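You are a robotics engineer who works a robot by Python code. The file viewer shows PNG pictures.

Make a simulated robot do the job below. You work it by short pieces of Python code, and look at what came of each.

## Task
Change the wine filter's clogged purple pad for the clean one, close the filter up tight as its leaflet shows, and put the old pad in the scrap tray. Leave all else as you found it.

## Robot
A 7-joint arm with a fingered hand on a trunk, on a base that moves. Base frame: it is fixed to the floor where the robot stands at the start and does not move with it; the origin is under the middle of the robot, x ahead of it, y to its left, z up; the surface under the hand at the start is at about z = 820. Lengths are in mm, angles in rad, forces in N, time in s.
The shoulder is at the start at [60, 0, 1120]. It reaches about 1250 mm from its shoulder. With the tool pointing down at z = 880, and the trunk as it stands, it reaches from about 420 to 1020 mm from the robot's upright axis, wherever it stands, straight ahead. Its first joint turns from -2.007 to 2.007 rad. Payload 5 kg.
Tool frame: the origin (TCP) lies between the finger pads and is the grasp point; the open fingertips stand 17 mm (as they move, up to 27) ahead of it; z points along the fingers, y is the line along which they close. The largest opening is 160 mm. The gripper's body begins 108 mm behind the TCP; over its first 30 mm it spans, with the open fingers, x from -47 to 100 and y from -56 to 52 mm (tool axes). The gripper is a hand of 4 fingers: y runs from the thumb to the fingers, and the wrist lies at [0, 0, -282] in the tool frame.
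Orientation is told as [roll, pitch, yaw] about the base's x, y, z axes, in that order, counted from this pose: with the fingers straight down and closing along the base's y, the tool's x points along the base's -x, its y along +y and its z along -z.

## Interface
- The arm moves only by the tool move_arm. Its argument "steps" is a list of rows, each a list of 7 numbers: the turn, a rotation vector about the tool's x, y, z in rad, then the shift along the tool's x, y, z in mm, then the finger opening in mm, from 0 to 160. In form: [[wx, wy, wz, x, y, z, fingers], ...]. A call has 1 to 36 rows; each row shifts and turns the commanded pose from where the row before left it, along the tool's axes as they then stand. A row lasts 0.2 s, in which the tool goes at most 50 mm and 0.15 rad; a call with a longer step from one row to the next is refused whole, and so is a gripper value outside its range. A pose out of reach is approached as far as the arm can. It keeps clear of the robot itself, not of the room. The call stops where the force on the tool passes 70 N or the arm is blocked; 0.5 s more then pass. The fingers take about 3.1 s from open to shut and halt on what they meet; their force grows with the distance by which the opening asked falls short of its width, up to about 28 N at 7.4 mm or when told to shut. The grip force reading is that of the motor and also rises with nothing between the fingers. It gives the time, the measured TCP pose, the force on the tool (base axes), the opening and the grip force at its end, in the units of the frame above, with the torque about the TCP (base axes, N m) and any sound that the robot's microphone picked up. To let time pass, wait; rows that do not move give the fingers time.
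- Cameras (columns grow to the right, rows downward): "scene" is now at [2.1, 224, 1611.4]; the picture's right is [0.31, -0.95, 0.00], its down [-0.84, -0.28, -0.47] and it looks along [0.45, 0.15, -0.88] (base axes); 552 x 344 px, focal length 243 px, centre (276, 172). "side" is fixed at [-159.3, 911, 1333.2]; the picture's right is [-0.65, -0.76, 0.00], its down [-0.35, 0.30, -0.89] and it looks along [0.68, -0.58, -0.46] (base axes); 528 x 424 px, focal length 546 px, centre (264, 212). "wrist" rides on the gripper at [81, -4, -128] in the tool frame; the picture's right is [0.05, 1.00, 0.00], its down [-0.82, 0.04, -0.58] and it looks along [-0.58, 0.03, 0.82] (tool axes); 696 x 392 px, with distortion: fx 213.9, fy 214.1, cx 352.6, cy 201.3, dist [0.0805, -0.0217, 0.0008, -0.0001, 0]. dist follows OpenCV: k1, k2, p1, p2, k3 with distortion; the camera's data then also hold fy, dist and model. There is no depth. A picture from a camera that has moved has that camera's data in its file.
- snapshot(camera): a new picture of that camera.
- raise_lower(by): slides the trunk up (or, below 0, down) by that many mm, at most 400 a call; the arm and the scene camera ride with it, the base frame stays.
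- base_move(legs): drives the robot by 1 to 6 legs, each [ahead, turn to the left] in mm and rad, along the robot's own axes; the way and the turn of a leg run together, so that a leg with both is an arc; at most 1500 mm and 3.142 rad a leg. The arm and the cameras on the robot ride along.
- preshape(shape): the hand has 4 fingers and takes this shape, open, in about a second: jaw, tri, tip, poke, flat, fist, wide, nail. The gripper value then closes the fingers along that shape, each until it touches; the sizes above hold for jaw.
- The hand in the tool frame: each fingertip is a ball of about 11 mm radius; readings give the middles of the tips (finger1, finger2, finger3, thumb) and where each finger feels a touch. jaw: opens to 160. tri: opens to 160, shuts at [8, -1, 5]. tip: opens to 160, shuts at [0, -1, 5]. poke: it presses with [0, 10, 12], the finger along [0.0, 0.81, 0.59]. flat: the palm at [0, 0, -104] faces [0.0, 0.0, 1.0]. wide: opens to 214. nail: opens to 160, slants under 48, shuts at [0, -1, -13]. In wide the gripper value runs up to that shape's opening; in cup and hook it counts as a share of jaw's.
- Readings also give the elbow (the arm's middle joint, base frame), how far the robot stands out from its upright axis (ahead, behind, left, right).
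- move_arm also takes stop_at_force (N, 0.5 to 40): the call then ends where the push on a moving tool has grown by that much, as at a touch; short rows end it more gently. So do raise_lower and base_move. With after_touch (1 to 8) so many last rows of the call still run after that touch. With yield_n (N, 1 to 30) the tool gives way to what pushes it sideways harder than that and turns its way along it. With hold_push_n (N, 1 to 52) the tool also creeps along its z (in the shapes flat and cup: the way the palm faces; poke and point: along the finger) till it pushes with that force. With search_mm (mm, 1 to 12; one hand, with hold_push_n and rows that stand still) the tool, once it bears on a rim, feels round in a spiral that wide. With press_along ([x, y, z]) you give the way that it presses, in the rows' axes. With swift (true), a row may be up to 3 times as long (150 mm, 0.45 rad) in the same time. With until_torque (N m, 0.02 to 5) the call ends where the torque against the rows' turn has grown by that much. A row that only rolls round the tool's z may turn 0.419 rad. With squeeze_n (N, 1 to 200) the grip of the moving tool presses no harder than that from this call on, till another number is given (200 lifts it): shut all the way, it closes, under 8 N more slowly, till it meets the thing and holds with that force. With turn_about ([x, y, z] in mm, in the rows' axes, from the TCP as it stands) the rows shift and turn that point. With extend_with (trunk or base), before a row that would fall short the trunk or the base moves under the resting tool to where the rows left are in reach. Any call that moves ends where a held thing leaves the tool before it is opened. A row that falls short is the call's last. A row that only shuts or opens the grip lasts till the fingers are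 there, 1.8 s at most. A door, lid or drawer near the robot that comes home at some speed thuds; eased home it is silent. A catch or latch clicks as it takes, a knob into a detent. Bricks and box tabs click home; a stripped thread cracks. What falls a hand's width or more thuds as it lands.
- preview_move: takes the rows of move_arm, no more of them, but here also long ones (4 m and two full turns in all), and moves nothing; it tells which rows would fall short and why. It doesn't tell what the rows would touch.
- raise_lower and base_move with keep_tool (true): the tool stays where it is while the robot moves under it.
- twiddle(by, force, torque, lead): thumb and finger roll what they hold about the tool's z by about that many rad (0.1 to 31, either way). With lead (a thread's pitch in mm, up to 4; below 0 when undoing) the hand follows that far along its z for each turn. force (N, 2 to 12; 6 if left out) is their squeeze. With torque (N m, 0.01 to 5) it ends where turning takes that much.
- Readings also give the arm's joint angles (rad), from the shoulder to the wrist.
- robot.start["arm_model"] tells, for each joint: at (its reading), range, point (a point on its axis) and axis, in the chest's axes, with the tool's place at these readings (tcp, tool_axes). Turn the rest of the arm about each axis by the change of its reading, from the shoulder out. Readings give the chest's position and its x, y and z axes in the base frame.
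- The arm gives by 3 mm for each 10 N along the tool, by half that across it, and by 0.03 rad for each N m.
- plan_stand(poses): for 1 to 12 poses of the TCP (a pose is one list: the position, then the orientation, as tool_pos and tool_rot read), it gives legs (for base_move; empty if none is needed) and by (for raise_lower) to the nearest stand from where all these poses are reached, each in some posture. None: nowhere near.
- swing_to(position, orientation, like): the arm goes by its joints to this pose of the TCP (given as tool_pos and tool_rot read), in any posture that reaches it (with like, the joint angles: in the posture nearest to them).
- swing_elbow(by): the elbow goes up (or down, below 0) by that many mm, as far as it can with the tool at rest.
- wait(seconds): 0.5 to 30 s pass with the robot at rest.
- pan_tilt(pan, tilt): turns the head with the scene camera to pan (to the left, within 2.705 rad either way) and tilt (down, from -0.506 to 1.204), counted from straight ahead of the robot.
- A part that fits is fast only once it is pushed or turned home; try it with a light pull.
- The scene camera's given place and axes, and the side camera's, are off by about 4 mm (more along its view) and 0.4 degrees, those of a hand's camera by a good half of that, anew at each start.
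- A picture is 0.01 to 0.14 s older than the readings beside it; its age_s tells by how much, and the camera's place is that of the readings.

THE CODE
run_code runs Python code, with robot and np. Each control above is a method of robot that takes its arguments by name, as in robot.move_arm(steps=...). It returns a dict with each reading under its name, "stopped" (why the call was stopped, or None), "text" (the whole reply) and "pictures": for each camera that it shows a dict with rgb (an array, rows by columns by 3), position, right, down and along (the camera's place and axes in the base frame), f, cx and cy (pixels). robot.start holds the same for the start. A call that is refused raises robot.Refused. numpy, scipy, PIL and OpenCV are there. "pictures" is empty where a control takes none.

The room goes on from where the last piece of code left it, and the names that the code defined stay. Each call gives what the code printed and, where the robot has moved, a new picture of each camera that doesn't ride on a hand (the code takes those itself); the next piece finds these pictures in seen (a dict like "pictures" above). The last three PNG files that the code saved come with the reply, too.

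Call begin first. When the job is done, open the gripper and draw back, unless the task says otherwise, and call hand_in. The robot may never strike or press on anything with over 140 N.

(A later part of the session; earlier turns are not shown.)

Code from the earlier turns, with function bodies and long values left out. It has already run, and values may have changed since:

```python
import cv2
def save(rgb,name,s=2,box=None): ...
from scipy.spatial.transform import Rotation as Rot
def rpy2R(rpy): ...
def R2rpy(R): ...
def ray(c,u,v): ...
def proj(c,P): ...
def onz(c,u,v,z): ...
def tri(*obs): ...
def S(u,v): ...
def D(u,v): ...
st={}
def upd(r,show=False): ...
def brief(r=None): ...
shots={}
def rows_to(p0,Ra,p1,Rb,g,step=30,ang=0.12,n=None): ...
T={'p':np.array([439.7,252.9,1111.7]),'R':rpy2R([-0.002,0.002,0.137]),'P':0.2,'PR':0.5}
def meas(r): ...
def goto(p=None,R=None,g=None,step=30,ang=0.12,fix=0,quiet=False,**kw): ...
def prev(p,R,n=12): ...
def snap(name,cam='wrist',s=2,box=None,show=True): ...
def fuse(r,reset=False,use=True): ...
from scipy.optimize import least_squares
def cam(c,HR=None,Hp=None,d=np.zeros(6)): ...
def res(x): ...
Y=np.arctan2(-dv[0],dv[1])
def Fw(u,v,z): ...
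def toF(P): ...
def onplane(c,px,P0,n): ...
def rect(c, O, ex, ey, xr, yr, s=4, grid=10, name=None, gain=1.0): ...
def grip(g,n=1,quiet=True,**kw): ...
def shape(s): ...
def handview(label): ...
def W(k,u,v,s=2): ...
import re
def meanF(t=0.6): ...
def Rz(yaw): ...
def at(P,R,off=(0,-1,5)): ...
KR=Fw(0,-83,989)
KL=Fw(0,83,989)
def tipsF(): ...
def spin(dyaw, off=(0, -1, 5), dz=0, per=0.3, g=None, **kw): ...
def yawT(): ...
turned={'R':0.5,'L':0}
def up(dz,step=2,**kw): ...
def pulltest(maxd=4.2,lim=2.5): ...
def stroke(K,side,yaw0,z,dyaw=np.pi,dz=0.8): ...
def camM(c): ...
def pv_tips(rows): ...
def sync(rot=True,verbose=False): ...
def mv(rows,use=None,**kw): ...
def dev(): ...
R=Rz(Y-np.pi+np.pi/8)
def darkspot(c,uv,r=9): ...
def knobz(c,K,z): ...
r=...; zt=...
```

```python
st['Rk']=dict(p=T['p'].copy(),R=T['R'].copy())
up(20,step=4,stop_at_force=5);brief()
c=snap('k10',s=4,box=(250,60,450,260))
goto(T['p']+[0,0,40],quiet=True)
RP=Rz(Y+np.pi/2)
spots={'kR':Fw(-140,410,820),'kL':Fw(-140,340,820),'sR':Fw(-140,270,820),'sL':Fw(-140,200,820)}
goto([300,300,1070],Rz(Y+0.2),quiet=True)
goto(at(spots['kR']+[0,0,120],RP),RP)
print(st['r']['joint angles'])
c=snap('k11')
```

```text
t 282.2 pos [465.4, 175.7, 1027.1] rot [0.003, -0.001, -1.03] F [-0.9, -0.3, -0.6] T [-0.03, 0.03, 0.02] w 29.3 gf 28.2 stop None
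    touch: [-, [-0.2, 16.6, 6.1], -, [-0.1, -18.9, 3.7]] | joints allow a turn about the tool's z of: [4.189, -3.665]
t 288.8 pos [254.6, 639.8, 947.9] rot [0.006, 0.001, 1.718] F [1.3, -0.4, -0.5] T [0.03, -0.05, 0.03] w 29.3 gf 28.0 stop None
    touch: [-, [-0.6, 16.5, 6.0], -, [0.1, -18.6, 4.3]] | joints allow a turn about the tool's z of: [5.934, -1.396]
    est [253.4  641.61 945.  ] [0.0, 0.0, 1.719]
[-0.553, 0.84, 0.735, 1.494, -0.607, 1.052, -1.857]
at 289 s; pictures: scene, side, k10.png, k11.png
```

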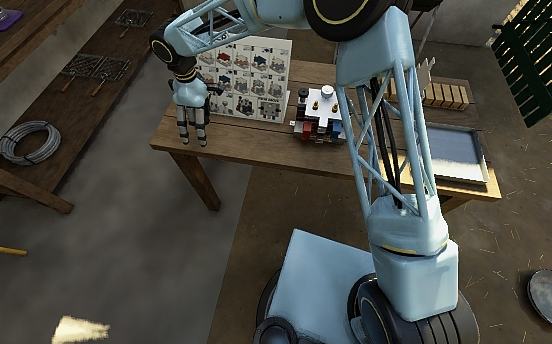

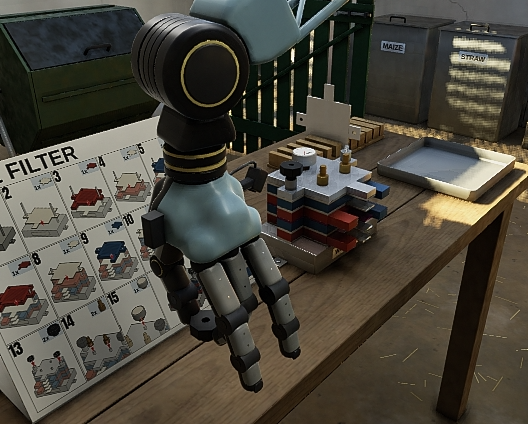

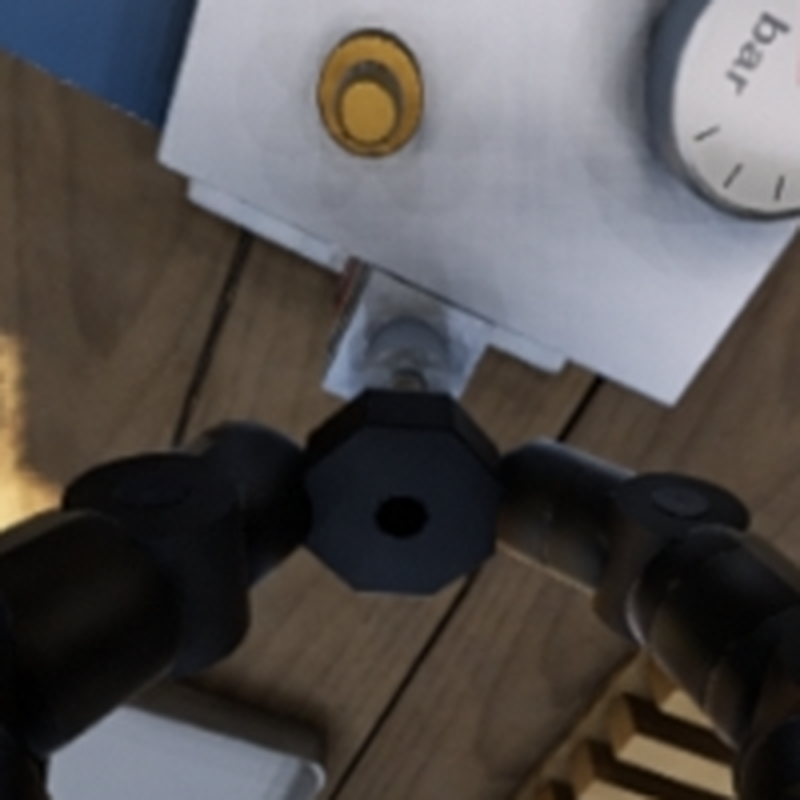

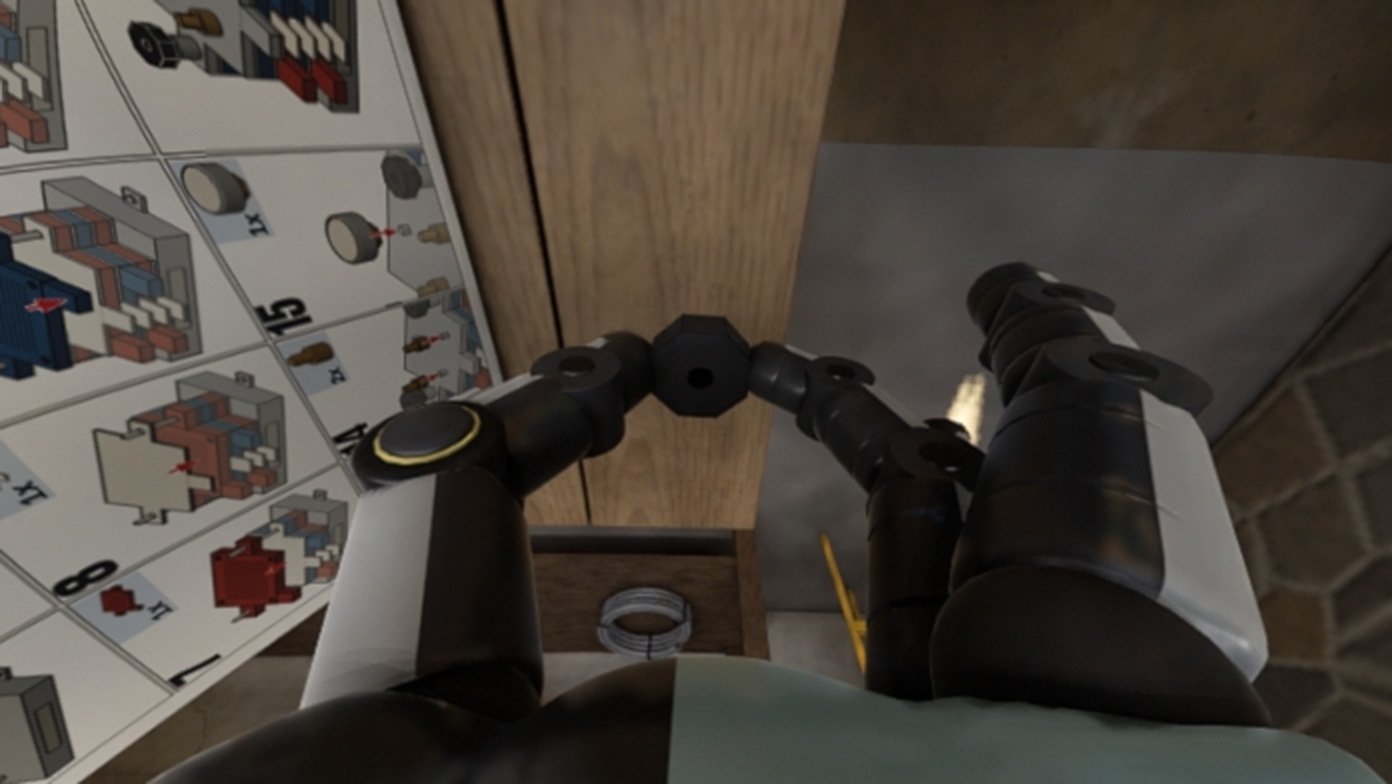

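```python
goto(at(spots['kR']+[0,0,30],RP),RP,quiet=True)
r=up(-20,step=1.5,stop_at_force=3);brief();print(T['p'],meanF())
parked={}
def release(name,g,lift=40):
    parked[name]=dict(p=T['p'].copy(),R=T['R'].copy(),mp=st['p'].copy())
    snap('pk_'+name,show=False)
    grip(g,3);print('opened',st['r']['gripper_width'],st['r']['contact_force'])
    snap('po_'+name,show=False)
    up(lift,step=8)
    return snap('pu_'+name,show=False)
c=release('kR',50)
save(np.hstack([shots[k]['rgb'][100:260,250:450] for k in('pk_kR','po_kR','pu_kR')]),'a.png',2.5)
```

```text
t 293.5 pos [251.3, 638.8, 842.6] rot [-0.003, 0.0, 1.72] F [0.2, -0.3, 1.9] T [-0.04, 0.03, 0.01] w 29.3 gf 28.1 stop stopped in row 12: the force on the tool changed by as much as was asked; the commanded pose now lies on the row's line, as far along as the tool got
    touch: [-, [-0.6, 16.8, 6.0], -, [0.3, -19.3, 4.6]] | joints allow a turn about the tool's z of: [5.934, -1.396] | stopped in row 12: the force on the tool changed by as much as was asked; the commanded pose now lies on the row's line, as far along as the tool got
[252.05 640.44 842.3 ] [0.11 0.01 1.75]
opened 49.7 [-0.5, -0.5, 0.6]
at 298 s; pictures: scene, side, a.png
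```

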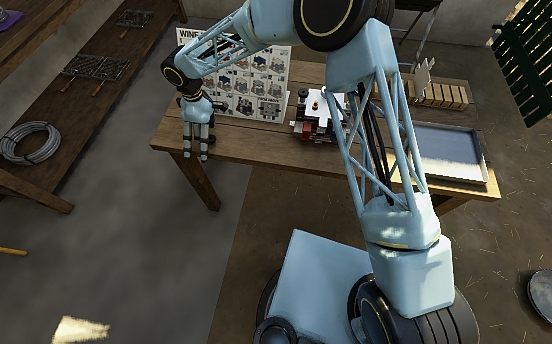

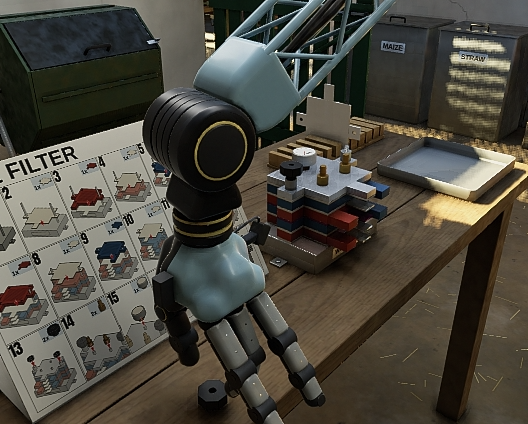

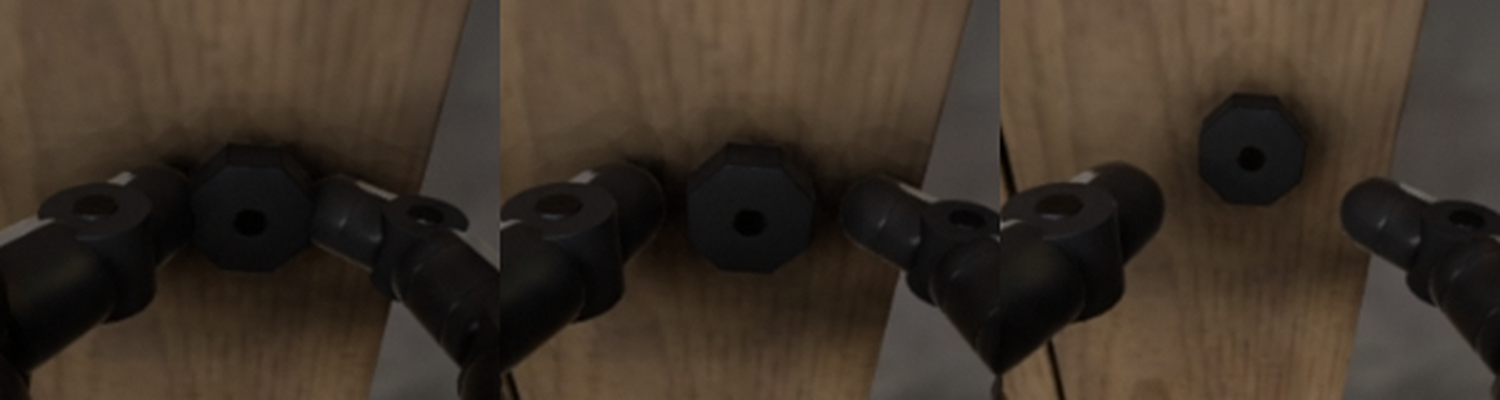

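```python
goto(T['p']+[0,0,170],quiet=True)
R=Rz(Y+np.pi/8)
goto([380,360,1060],R,quiet=True)
goto(at(KL+[0,0,30],R),R)
c=snap('k1');print(proj(camM(c),KL+[0,0,7.3])*2+1,proj(cam(c),KL+[0,0,7.3])*2+1,darkspot(c,proj(cam(c),KL+[0,0,7.3])[0])*2+1)
```

```text
t 303.3 pos [441.2, 340.8, 1023.8] rot [0.001, 0.005, 0.542] F [0.7, 0.0, 0.5] T [0.0, -0.01, 0.0] w 49.8 gf 0.1 stop None
    joints allow a turn about the tool's z of: [5.411, -2.269]
    est [ 440.75  339.95 1024.  ] [0.0, 0.0, 0.541]
[[697.85 338.44]] [[699.08 339.81]] [697.93 338.15]
at 303 s; pictures: scene, side, k1.png
```

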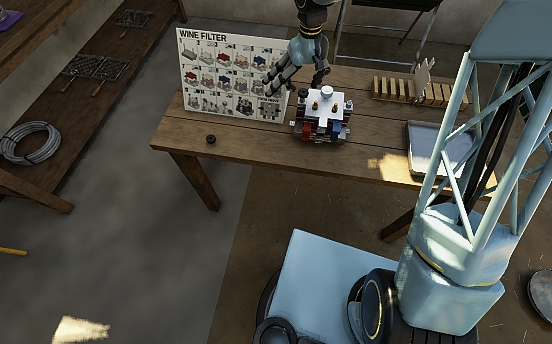

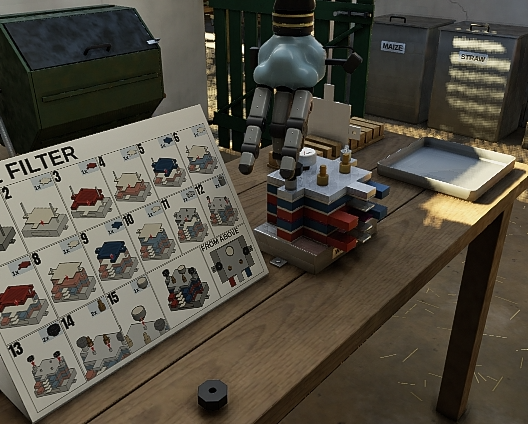

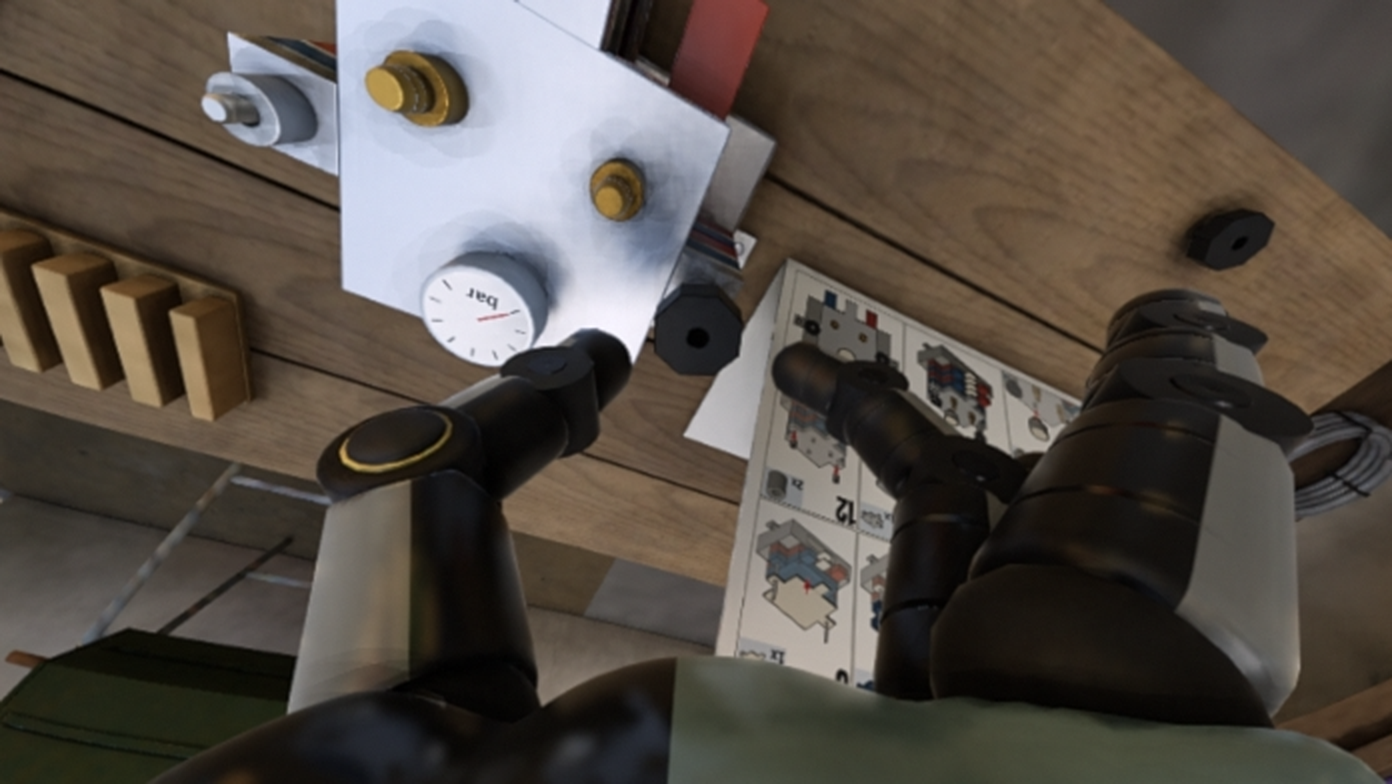

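```python
goto(at(KL,R),R,step=10,quiet=True)
grip(20,3);print(meanF())
tq=[]
for i in range(8):
    r=spin(0.025);tq.append(r['wrist_torque'][2])
print(tq)
r=spin(np.pi/2-0.2,per=0.2,dz=0.3);turned['L']=np.pi/2;print(r['wrist_torque'],meanF())
zt=994.3
for i in range(9):
    r=stroke(KL,'L',Y+np.pi/8,zt,dyaw=np.pi/2,dz=0.35);zt+=0.35
    print(round(turned['L']/2/np.pi,2),r['wrist_torque'],r['contact_force'],r['gripper_width'],r['stopped'],dev())
    if r['stopped']: break
c=snap('k6',s=4,box=(250,100,450,260))
c=snap('s2',cam='side',s=5,box=(220,60,400,240))
```

```text
[ 1.54 -2.62  0.  ]
[-0.11, -0.04, -0.13, -0.1, -0.07, -0.09, -0.1, -0.1]
[0.01, 0.05, -0.07] [ 1.22 -4.55  0.17]
0.5 [-0.05, 0.02, -0.04] [2.9, -3.4, 0.3] 32.2 None [ 0.69 -0.68 -2.55]
0.75 [-0.04, -0.03, 0.0] [5.0, -3.7, 1.5] 31.1 None [ 1.89 -0.08 -1.8 ]
1.0 [-0.06, 0.06, -0.01] [1.1, -4.0, 1.1] 33.1 None [ 1.09 -1.78 -2.15]
1.25 [-0.07, 0.07, -0.06] [1.5, -3.2, 0.3] 33.8 None [ 0.19 -0.58 -2.9 ]
1.5 [-0.04, 0.08, -0.07] [1.2, -5.6, 0.7] 32.3 None [ 1.19  0.12 -3.25]
1.75 [-0.09, 0.07, -0.04] [1.6, -5.1, 0.9] 31.0 None [-0.01  0.22 -3.5 ]
2.0 [-0.09, 0.11, -0.04] [1.9, -5.3, 0.1] 32.3 None [ 0.69  0.22 -2.95]
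2.25 [-0.06, 0.09, -0.05] [-0.4, -6.2, 1.7] 32.9 None [-0.31 -0.28 -4.8 ]
2.5 [-0.04, 0.08, -0.07] [-1.9, -7.2, 0.1] 30.2 None [ 0.69 -0.28 -3.15]
at 383 s; pictures: scene, side, k6.png, s2.png
```

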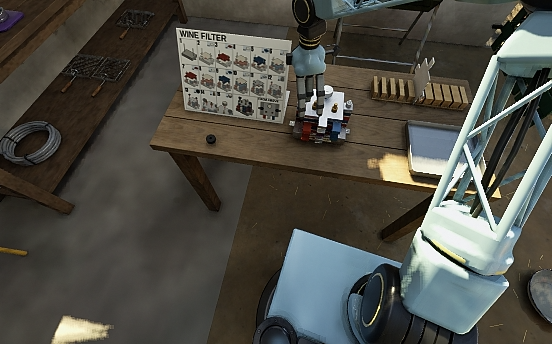

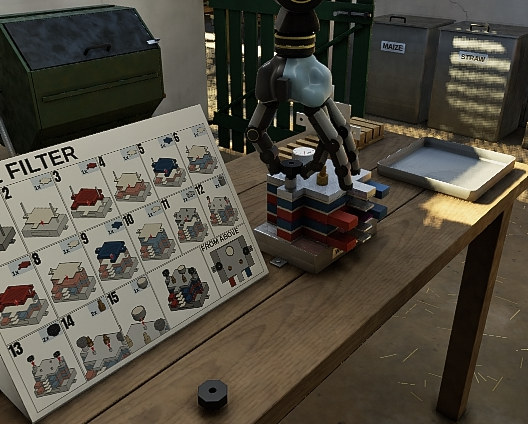

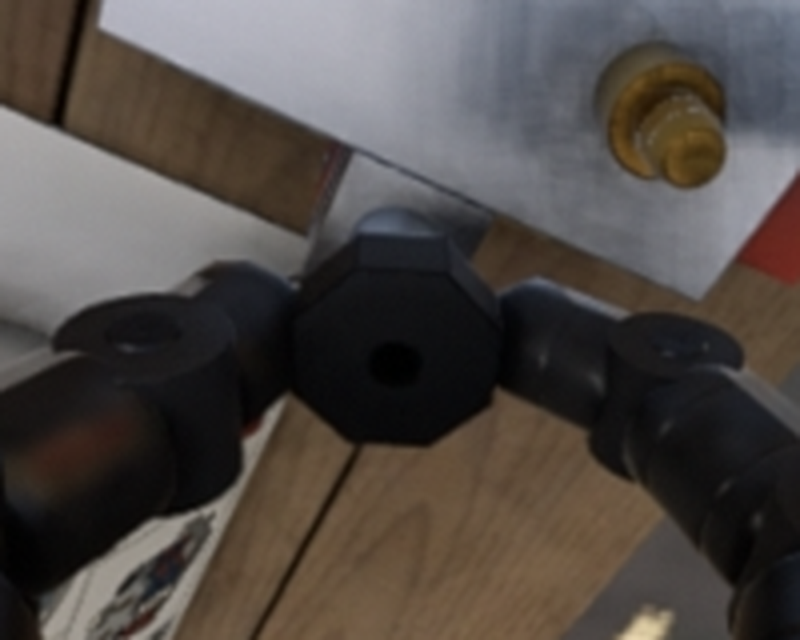

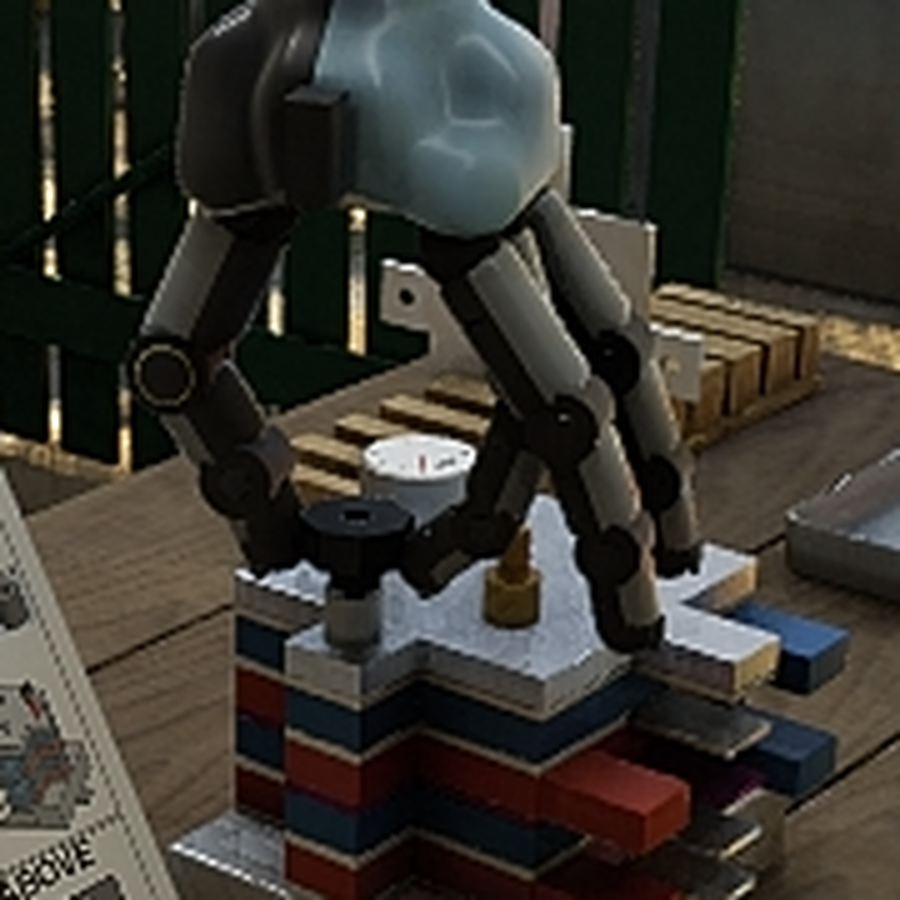

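```python
sync(verbose=True)
KLc=KL+[-0.3,-0.8,0]
for i in range(10):
    r=stroke(KLc,'L',Y+np.pi/8,zt,dyaw=np.pi/2,dz=0.35);zt+=0.35
    s_=''
    if turned['L']>3.4*2*np.pi:
        free,zc,F2=pulltest(maxd=5.6);s_=(free,round(zc,1),F2)
        if free: print(s_);break
        up(-1.5)
    print(round(turned['L']/2/np.pi,2),r['wrist_torque'],r['contact_force'],r['gripper_width'],r['stopped'],dev(),zt,s_)
    if r['stopped']: break
print(turned['L']/2/np.pi,zt,T['p'],st['p'])
c=snap('k6',s=4,box=(250,100,450,260))
c=snap('s2',cam='side',s=5,box=(220,60,400,240))
```

```text
sync dp [-0.08  2.81 -3.47] dr [ 0.87  0.43 -2.37] res 1.008834357507908
2.75 [-0.08, 0.06, -0.03] [4.1, -5.0, -0.2] 31.2 None [ 1.69 -1.18 -0.7 ] 997.8000000000002 
3.0 [-0.03, 0.0, -0.05] [2.8, -4.7, 1.4] 31.9 None [ 1.69 -0.48 -1.35] 998.1500000000002 
3.25 [-0.03, 0.04, -0.06] [4.5, -4.8, 0.6] 33.2 None [ 1.29  0.02 -1.  ] 998.5000000000002 
3.5 [0.01, 0.01, -0.04] [3.5, -2.7, 0.3] 29.7 None [ 2.49 -0.08 -1.95] 998.8500000000003 (False, np.float64(999.3), array([ 0.45, -1.28, -3.25]))
3.75 [-0.06, -0.02, 0.01] [4.8, -4.3, -0.1] 31.7 None [ 1.49 -0.58 -4.4 ] 999.2000000000003 (False, np.float64(999.8), array([ 3.89, -4.8 , -5.11]))
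4.0 [-0.07, 0.06, -0.05] [0.9, -4.3, 0.6] 31.9 None [ 1.29 -0.38 -1.55] 999.5500000000003 (False, np.float64(1000.1), array([ 3.28, -2.58, -2.67]))
(True, np.float64(1005.5), array([ 0.33, -0.66, -0.14]))
4.250000000000002 999.9000000000003 [ 440.11  337.78 1005.5 ] [ 440.9  339.9 1002.7]
at 453 s; pictures: scene, side, k6.png, s2.png
```

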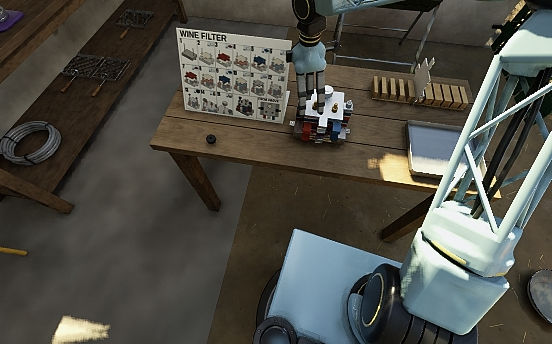

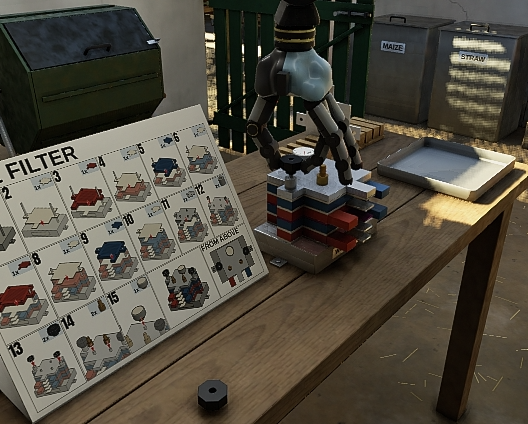

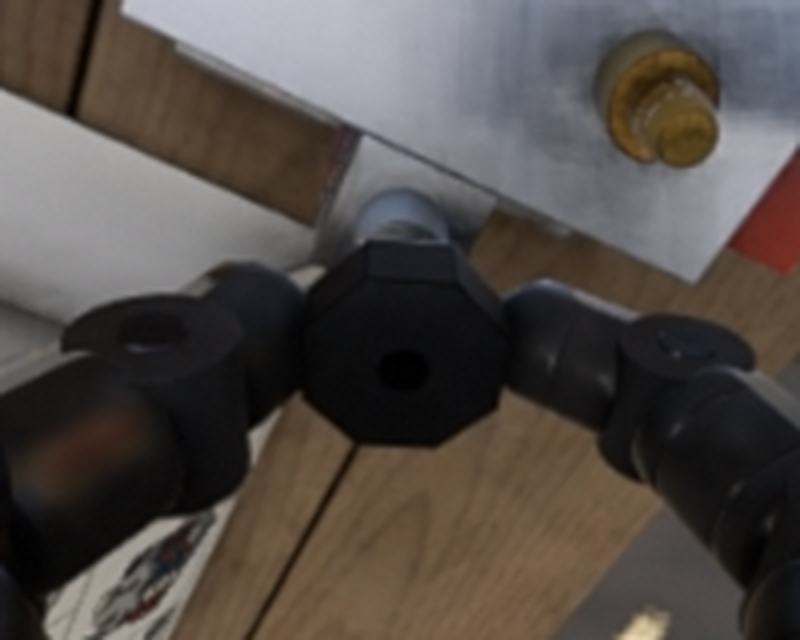

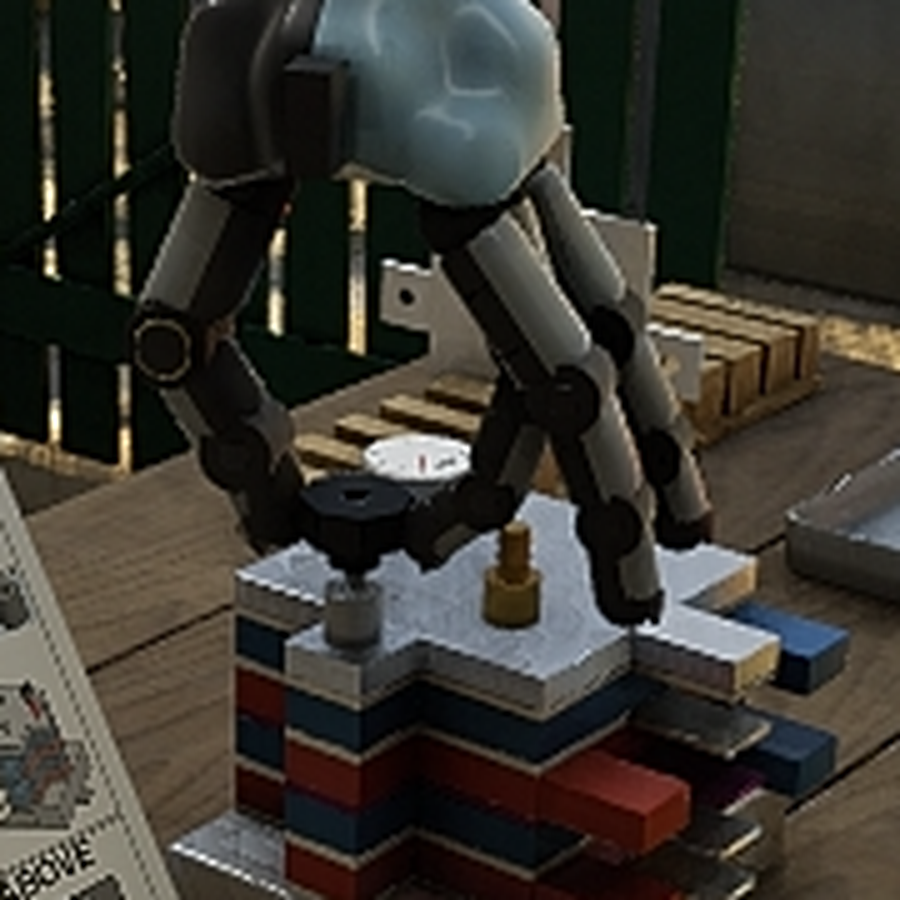

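```python
sync(verbose=True)
up(20,step=4,stop_at_force=5);brief()
goto(T['p']+[0,0,30],quiet=True)
goto(at(spots['kL']+[0,0,200],RP),RP,quiet=True)
goto(at(spots['kL']+[0,0,30],RP),RP,quiet=True)
r=up(-20,step=1.5,stop_at_force=3);brief();print(T['p'],meanF())
c=release('kL',50)
save(np.hstack([shots[k]['rgb'][100:260,250:450] for k in('pk_kL','po_kL','pu_kL')]),'a.png',2.5)
```

```text
sync dp [-0.25  1.38 -2.41] dr [ 1.63 -0.23 -3.43] res 0.7626560920739394
t 454.3 pos [439.4, 339.9, 1022.4] rot [0.001, 0.002, 2.114] F [-0.3, 0.5, -0.5] T [-0.01, -0.02, 0.0] w 31.8 gf 27.5 stop None
    touch: [-, [0.1, 16.8, 5.1], -, [0.5, -17.9, 4.0]] | joints allow a turn about the tool's z of: [6.283, -0.698]
t 462.6 pos [262.4, 573.3, 840.0] rot [0.002, -0.003, 1.723] F [-0.4, -0.5, 3.1] T [0.01, -0.02, 0.01] w 32.2 gf 27.5 stop stopped in row 14: the force on the tool changed by as much as was asked; the commanded pose now lies on the row's line, as far along as the tool got
    touch: [-, [0.3, 16.6, 5.5], -, [0.3, -18.1, 3.7]] | joints allow a turn about the tool's z of: [6.109, -1.396] | stopped in row 14: the force on the tool changed by as much as was asked; the commanded pose now lies on the row's line, as far along as the tool got
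[263.57 571.96 839.  ] [-0.05  0.1   1.37]
opened 49.8 [1.1, -0.3, 0.0]
at 467 s; pictures: scene, side, a.png
```

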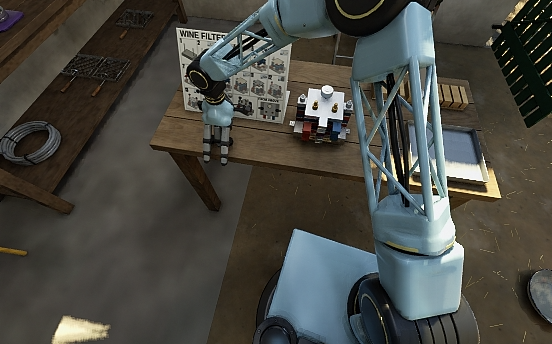

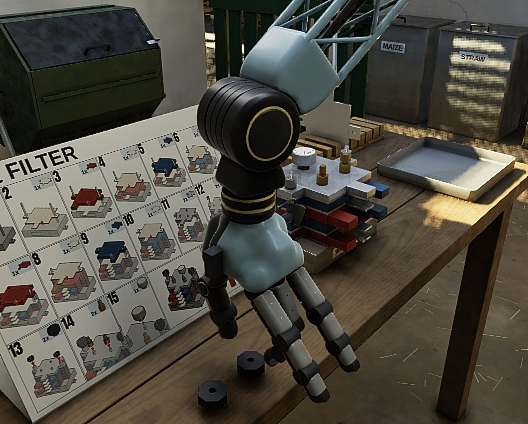

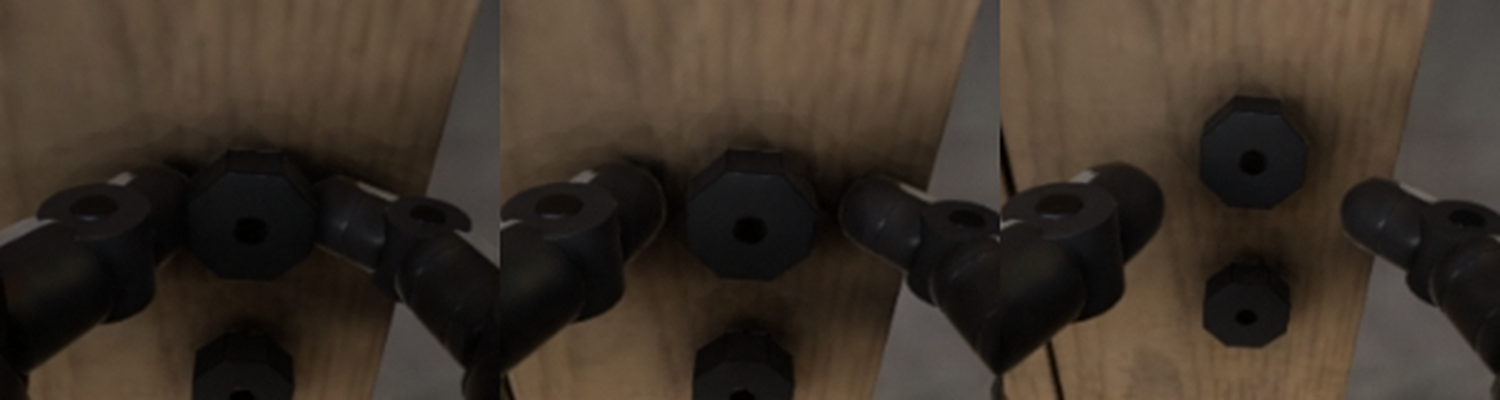

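```python
sync()
goto(T['p']+[0,0,170],quiet=True)
grip(40,2)
goto(at(Fw(0,83,1015),RP),RP,quiet=True);c=snap('g1',s=6,box=(270,80,430,230))
goto(at(Fw(0,-83,1015),RP),RP,quiet=True);c=snap('g2',s=6,box=(270,80,430,230));print(dev())
goto(at(Fw(0,-20,1030),RP),RP,quiet=True);c=snap('g3',s=3,box=(200,0,500,260));print(dev())
```

```text
[ 0.74 -1.27 -2.7 ]
[ 0.77 -0.88 -2.5 ]
at 474 s; pictures: scene, side, g1.png, g2.png, g3.png
```

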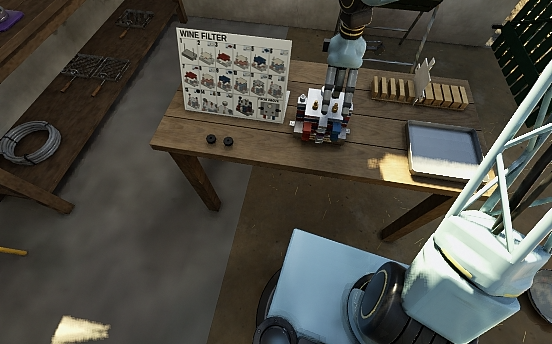

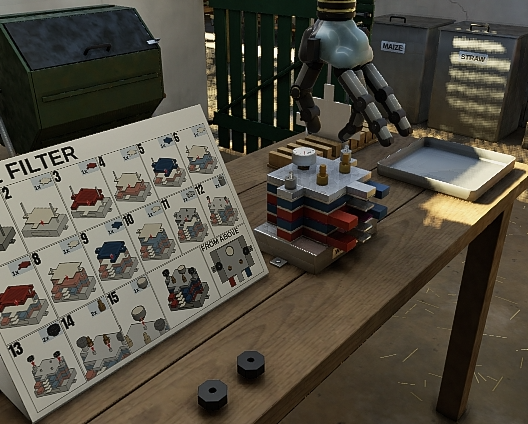

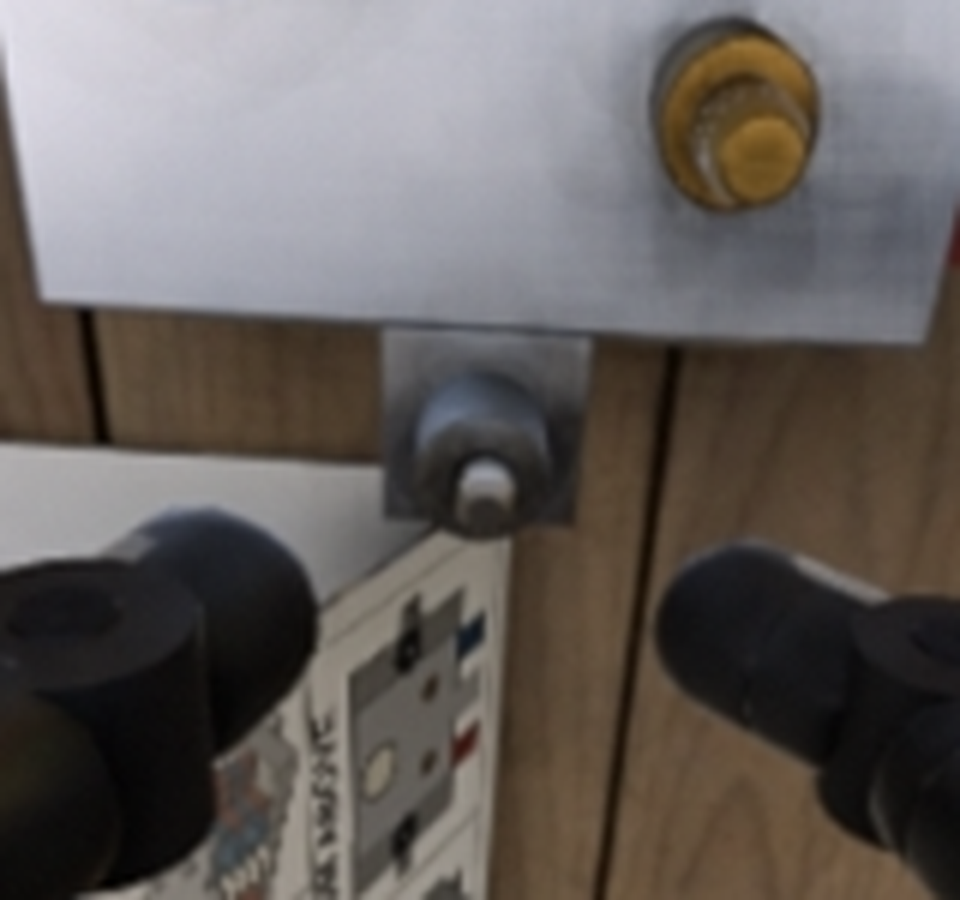

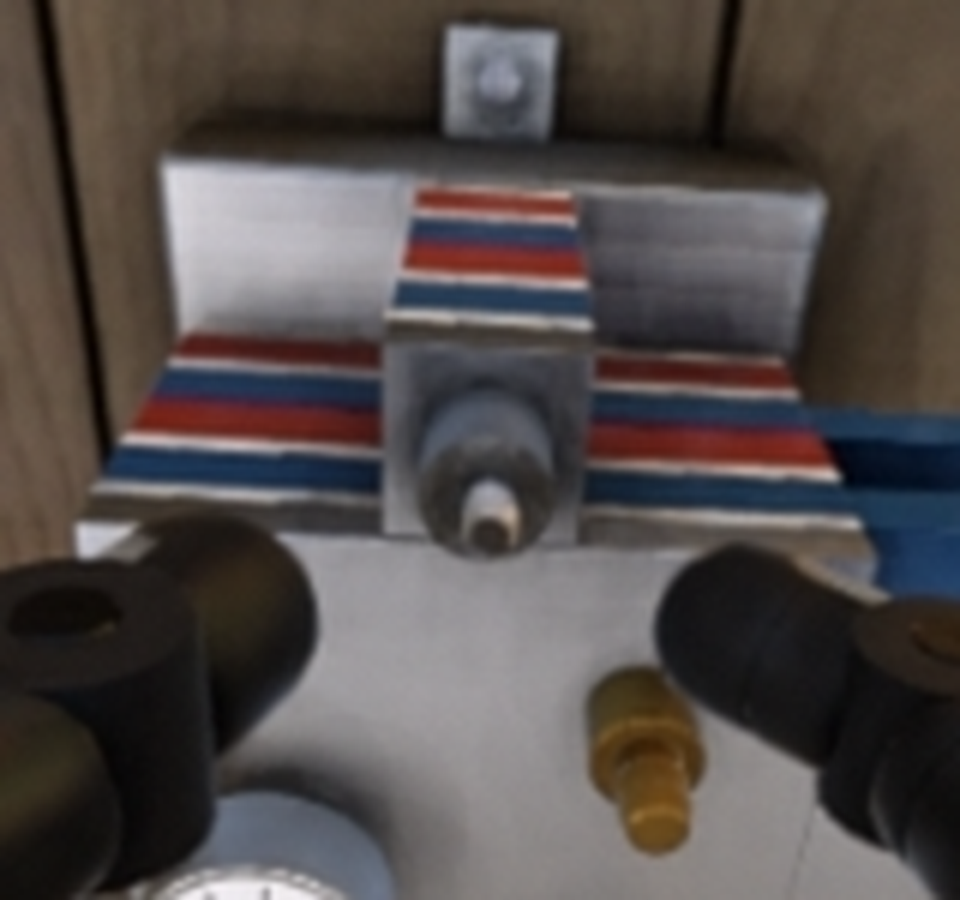

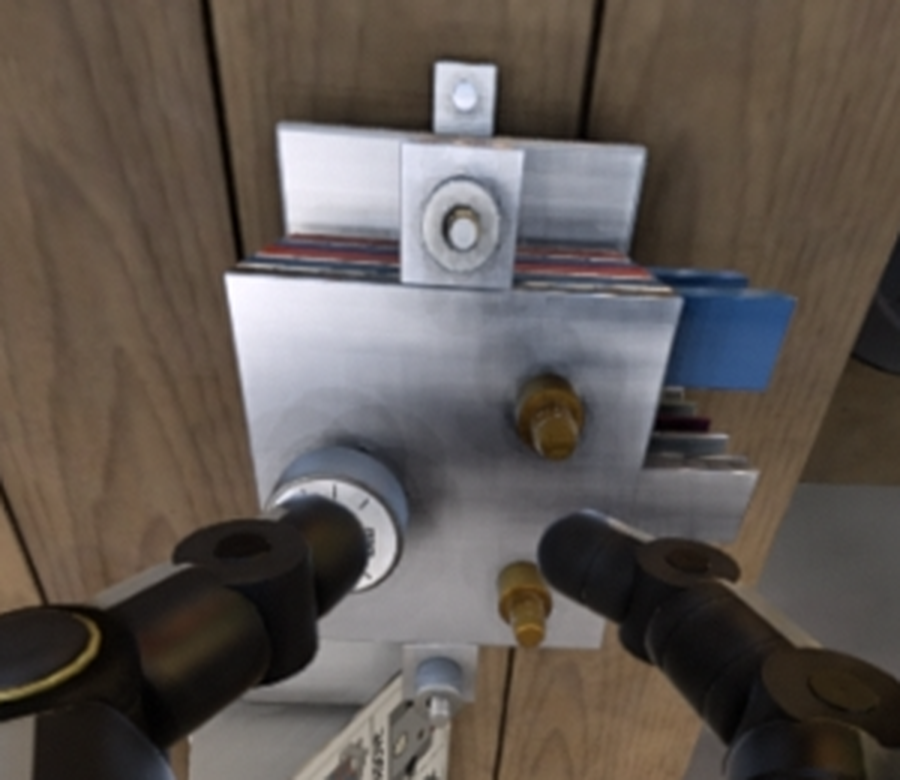

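```python
def WM(k,u,v,s=2,o=(0,0)): return (camM(shots[k]),o[0]+u/s-.5,o[1]+v/s-.5)
P,e=tri(WM('g2',491,535,6,(270,80)),WM('g3',463,233,3,(200,0)),WM('k1',213,107));print(toF(P),e)
print(toF(onz(*WM('g1',486,512,6,(270,80)),P[2])))
print('spacer tops',toF(onz(*WM('g1',481,478,6,(270,80)),973.5)),toF(onz(*WM('g2',486,497,6,(270,80)),973.5)),toF(onz(*WM('g3',462,227,3,(200,0)),973.5)))
print('corners',[toF(onz(*WM('g3',u,v,3,(200,0)),953.5)) for u,v in[(224,273),(683,297),(602,649)]],[toF(onz(*WM('g1',u,v,6,(270,80)),953.5)) for u,v in[(41,303),(924,345)]])
sync(verbose=True);print(dev())
for d in [(0,0,10),(0,0,-10),(0,0,10),(0,0,-10),(10,0,0),(-10,0,0),(0,10,0),(0,-10,0),(-10,0,0),(10,0,0)]:
    goto(T['p']+d,quiet=True);print(d,dev(),st['r']['trunk travel left (down, up)'])
sync(verbose=True)
```

```text
[ -0.73 -83.   985.15] [0.72 0.9  0.2 ]
[ -0.86  82.02 985.15]
spacer tops [ -0.06  82.2  973.5 ] [ -0.63 -82.98 973.5 ] [  0.32 -83.34 973.5 ]
corners [array([ 67.56, -66.07, 953.5 ]), array([-65.64, -67.22, 953.5 ]), array([-66.84,  65.62, 953.5 ])] [array([ 66.98,  67.2 , 953.5 ]), array([-67.24,  65.93, 953.5 ])]
sync dp [ 0.1  -0.84 -0.29] dr [-1.13  0.15 -0.49] res 0.7425713684019684
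[ 0.68 -0.03 -2.21]
(0, 0, 10) [ 2.28 -0.43 -1.21] [-476.0, 514.0]
(0, 0, -10) [0.98 1.57 0.59] [-476.0, 514.0]
(0, 0, 10) [-0.32  1.47  0.89] [-476.0, 514.0]
(0, 0, -10) [-0.62  3.07  0.19] [-476.0, 514.0]
(10, 0, 0) [-0.72  1.47 -1.01] [-476.0, 514.0]
(-10, 0, 0) [ 0.98 -0.63 -1.81] [-476.0, 514.0]
(0, 10, 0) [-0.52  0.67 -0.41] [-476.0, 514.0]
(0, -10, 0) [ 0.48  0.37 -0.81] [-476.0, 514.0]
(-10, 0, 0) [-0.42  1.77 -0.11] [-476.0, 514.0]
(10, 0, 0) [1.08 1.97 0.69] [-476.0, 514.0]
sync dp [0. 0. 0.] dr [0. 0. 0.] res 0.7425713684019684
at 480 s; pictures: scene, side
```

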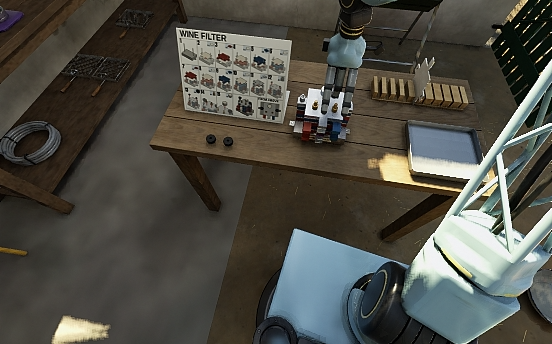

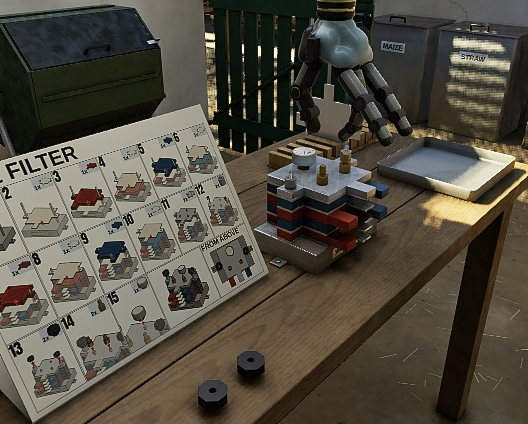

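```python
def gray(c): return cv2.cvtColor(c['rgb'],cv2.COLOR_RGB2GRAY)
ref=snap('t0',show=False);cr=camM(ref)
pts3=[Fw(66,-66,953.5),Fw(-66,-66,953.5),Fw(-66,66,953.5),Fw(0,-83,985),Fw(16,-99,953.5),Fw(-16,-99,953.5),Fw(70,-100,857),Fw(-70,-100,857),Fw(0,-111,823),Fw(-106,-64,937),Fw(-106,-36,937),Fw(-106,-14,953.5),Fw(-32,-33,987),Fw(-32,33,987)]
pts3=np.array(pts3);u0=proj(cr,pts3).astype(np.float32)
def relpose(c):
    u1,ok,_=cv2.calcOpticalFlowPyrLK(gray(ref),gray(c),u0.reshape(-1,1,2),None,winSize=(13,13),maxLevel=1)
    o=dict(ref);o['Tp']=ref['mp'];o['TR']=ref['mR']
    f=lambda d:np.r_[((proj(cam(o,d=d),pts3)-u1[:,0])*ok).ravel()/0.1,d[3:]/0.003]
    s=least_squares(f,np.zeros(6),loss='soft_l1',x_scale=[1,1,1,.003,.003,.003]);return s.x,np.median(np.abs(s.fun))*0.1
p0=T['p'].copy()
for d in [(0,0,10),(0,0,-10),(10,0,0),(-10,0,0),(0,10,0),(0,-10,0),(0,0,10),(0,0,10),(0,1,0),(1,0,0)]:
    goto(p0+d,quiet=True);goto(p0,quiet=True);c=snap('t1',show=False);x,e=relpose(c)
    print(d,'read',c['mp']-ref['mp'],'vision',x[:3],x[3:]*1000,round(e,2))
for d in [(0.5,0,0),(1,0,0),(2,0,0),(1,0,0),(0,0,0),(0,0.5,0),(0,1,0),(0,2,0),(0,1,0),(0,0,0)]:
    goto(p0+d,quiet=True);c=snap('t1',show=False);x,e=relpose(c)
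    print('at',d,'read',c['mp']-ref['mp'],'vision',x[:3],x[3:]*1000,round(e,2))
```

```text
(0, 0, 10) read [-0.5 -0.8 -0.3] vision [0.35 0.16 1.75] [-0.72  0.19 -0.39] 0.1
(0, 0, -10) read [-1.5 -1.5 -2.4] vision [-0.23 -0.81  1.51] [1.9  0.85 0.14] 0.13
(10, 0, 0) read [-1.2 -1.6 -0.9] vision [ 0.56 -1.12  1.01] [1.27 0.88 1.6 ] 0.19
(-10, 0, 0) read [-1.1 -3.6  0.3] vision [-0.06 -0.66  1.48] [-0.85  2.17  0.2 ] 0.12
(0, 10, 0) read [-1.7 -1.7  1.1] vision [-0.63  0.26  2.17] [ 2.45 -0.45  0.4 ] 0.13
(0, -10, 0) read [-0.5 -1.  -1.2] vision [-0.81  0.51  1.63] [ 1.25  0.3  -0.6 ] 0.11
(0, 0, 10) read [-0.6 -0.9 -1.6] vision [-0.58 -0.22  0.09] [-0.64  0.01  0.14] 0.06
(0, 0, 10) read [ 0.  -2.  -0.2] vision [ 0.07 -0.59  1.03] [0.33 1.65 0.59] 0.16
(0, 1, 0) read [ 0.4 -2.5 -0.1] vision [ 0.5  -1.41  2.45] [ 1.8   0.94 -1.15] 0.3
(1, 0, 0) read [-0.3 -2.5 -1.5] vision [ 1.37 -1.08  1.79] [ 0.52  2.09 -0.39] 0.19
at (0.5, 0, 0) read [-0.2 -2.5 -1.5] vision [ 1.07 -1.14  1.94] [0.81 1.76 0.28] 0.11
at (1, 0, 0) read [-0.1 -3.1 -0.9] vision [ 1.   -1.14  2.11] [0.99 1.24 0.32] 0.21
at (2, 0, 0) read [ 2.7 -1.2 -0.7] vision [ 2.2  -0.63  2.54] [ 0.2   0.29 -1.04] 0.23
at (1, 0, 0) read [-0.3 -1.6 -1.6] vision [ 1.63 -0.62  1.52] [ 1.3   1.15 -0.68] 0.21
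at (0, 0, 0) read [ 0.4 -2.4  0. ] vision [ 0.69 -1.03  1.86] [ 1.26  1.26 -0.91] 0.22
at (0, 0.5, 0) read [ 0.6 -2.3 -0.2] vision [ 0.48 -0.79  1.5 ] [2.26 1.8  0.  ] 0.11
at (0, 1, 0) read [-0.3 -1.4 -0.9] vision [0.57 0.1  1.55] [1.52 1.15 0.25] 0.11
at (0, 2, 0) read [-0.5  0.   0. ] vision [0.16 1.37 1.47] [ 3.17 -0.49  0.06] 0.2
at (0, 1, 0) read [-0.7 -1.8  0.3] vision [-0.03  0.47  1.6 ] [ 2.02 -0.93  0.08] 0.12
at (0, 0, 0) read [ 0.  -1.7 -0.8] vision [ 0.37 -0.37  1.6 ] [1.56 2.4  0.5 ] 0.11
at 497 s; pictures: scene, side
```

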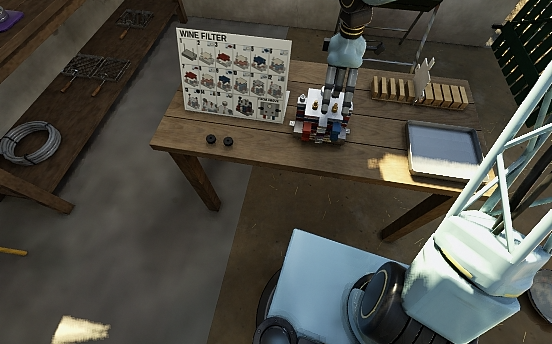

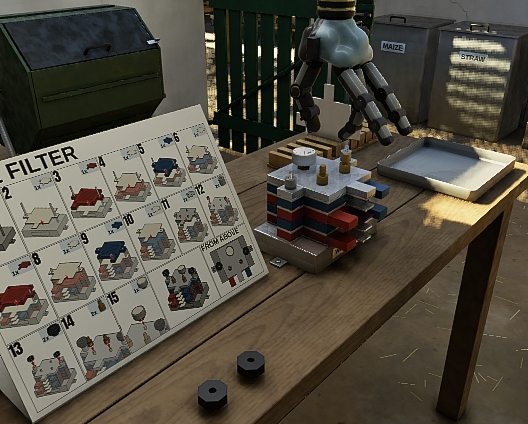

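```python
sync()
RODR=Fw(-0.3,-83,985);RODL=Fw(-0.3,82.6,985)
def xy(P,z): return np.array([P[0],P[1],z])
grip(36,2)
goto(at(xy(RODR,1005),RP),RP,quiet=True)
goto(at(xy(RODR,969),RP),RP,step=8,stop_at_force=4)
c=snap('a1',show=False)
grip(8,3,squeeze_n=12,quiet=False);print(meanF())
c=snap('a2',show=False)
up(45,step=3,stop_at_force=5);brief()
c=snap('a3',show=False)
save(np.hstack([shots[k]['rgb'][100:240,280:420] for k in('a1','a2','a3')]),'a.png',3.5)
```

```text
t 500.9 pos [464.8, 175.0, 972.3] rot [0.002, -0.002, 1.722] F [-0.5, -1.0, 0.3] T [0.01, 0.04, -0.02] w 36.0 gf 0.1 stop None
    joints allow a turn about the tool's z of: [6.283, -0.873]
    est [464.56 174.73 974.  ] [0.0, 0.0, 1.719]
t 502.8 pos [464.6, 175.2, 972.4] rot [0.001, -0.002, 1.722] F [-0.2, -0.2, 0.2] T [-0.01, -0.02, -0.04] w 16.9 gf 11.9 stop None
    mean force: [0.21, 0.11, -0.08] | touch: [-, [0.1, 10.0, 6.2], -, [-0.7, -10.0, 4.0]] | joints allow a turn about the tool's z of: [6.283, -0.873]
    [[30.3, 107.9, -1.3], [0.1, 17.3, 6.3], [-30.7, 101.5, 2.1], [-1.0, -20.3, 4.2]]
[-0.11 -0.02 -0.25]
t 506.8 pos [463.9, 174.0, 1019.3] rot [0.001, -0.002, 1.722] F [-0.4, -1.4, -0.4] T [-0.02, -0.01, 0.01] w 17.0 gf 12.6 stop None
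    touch: [-, [-0.3, 8.2, 6.2], -, [-1.1, -9.6, 3.9]] | joints allow a turn about the tool's z of: [6.283, -0.873]
at 507 s; pictures: scene, side, a.png
```

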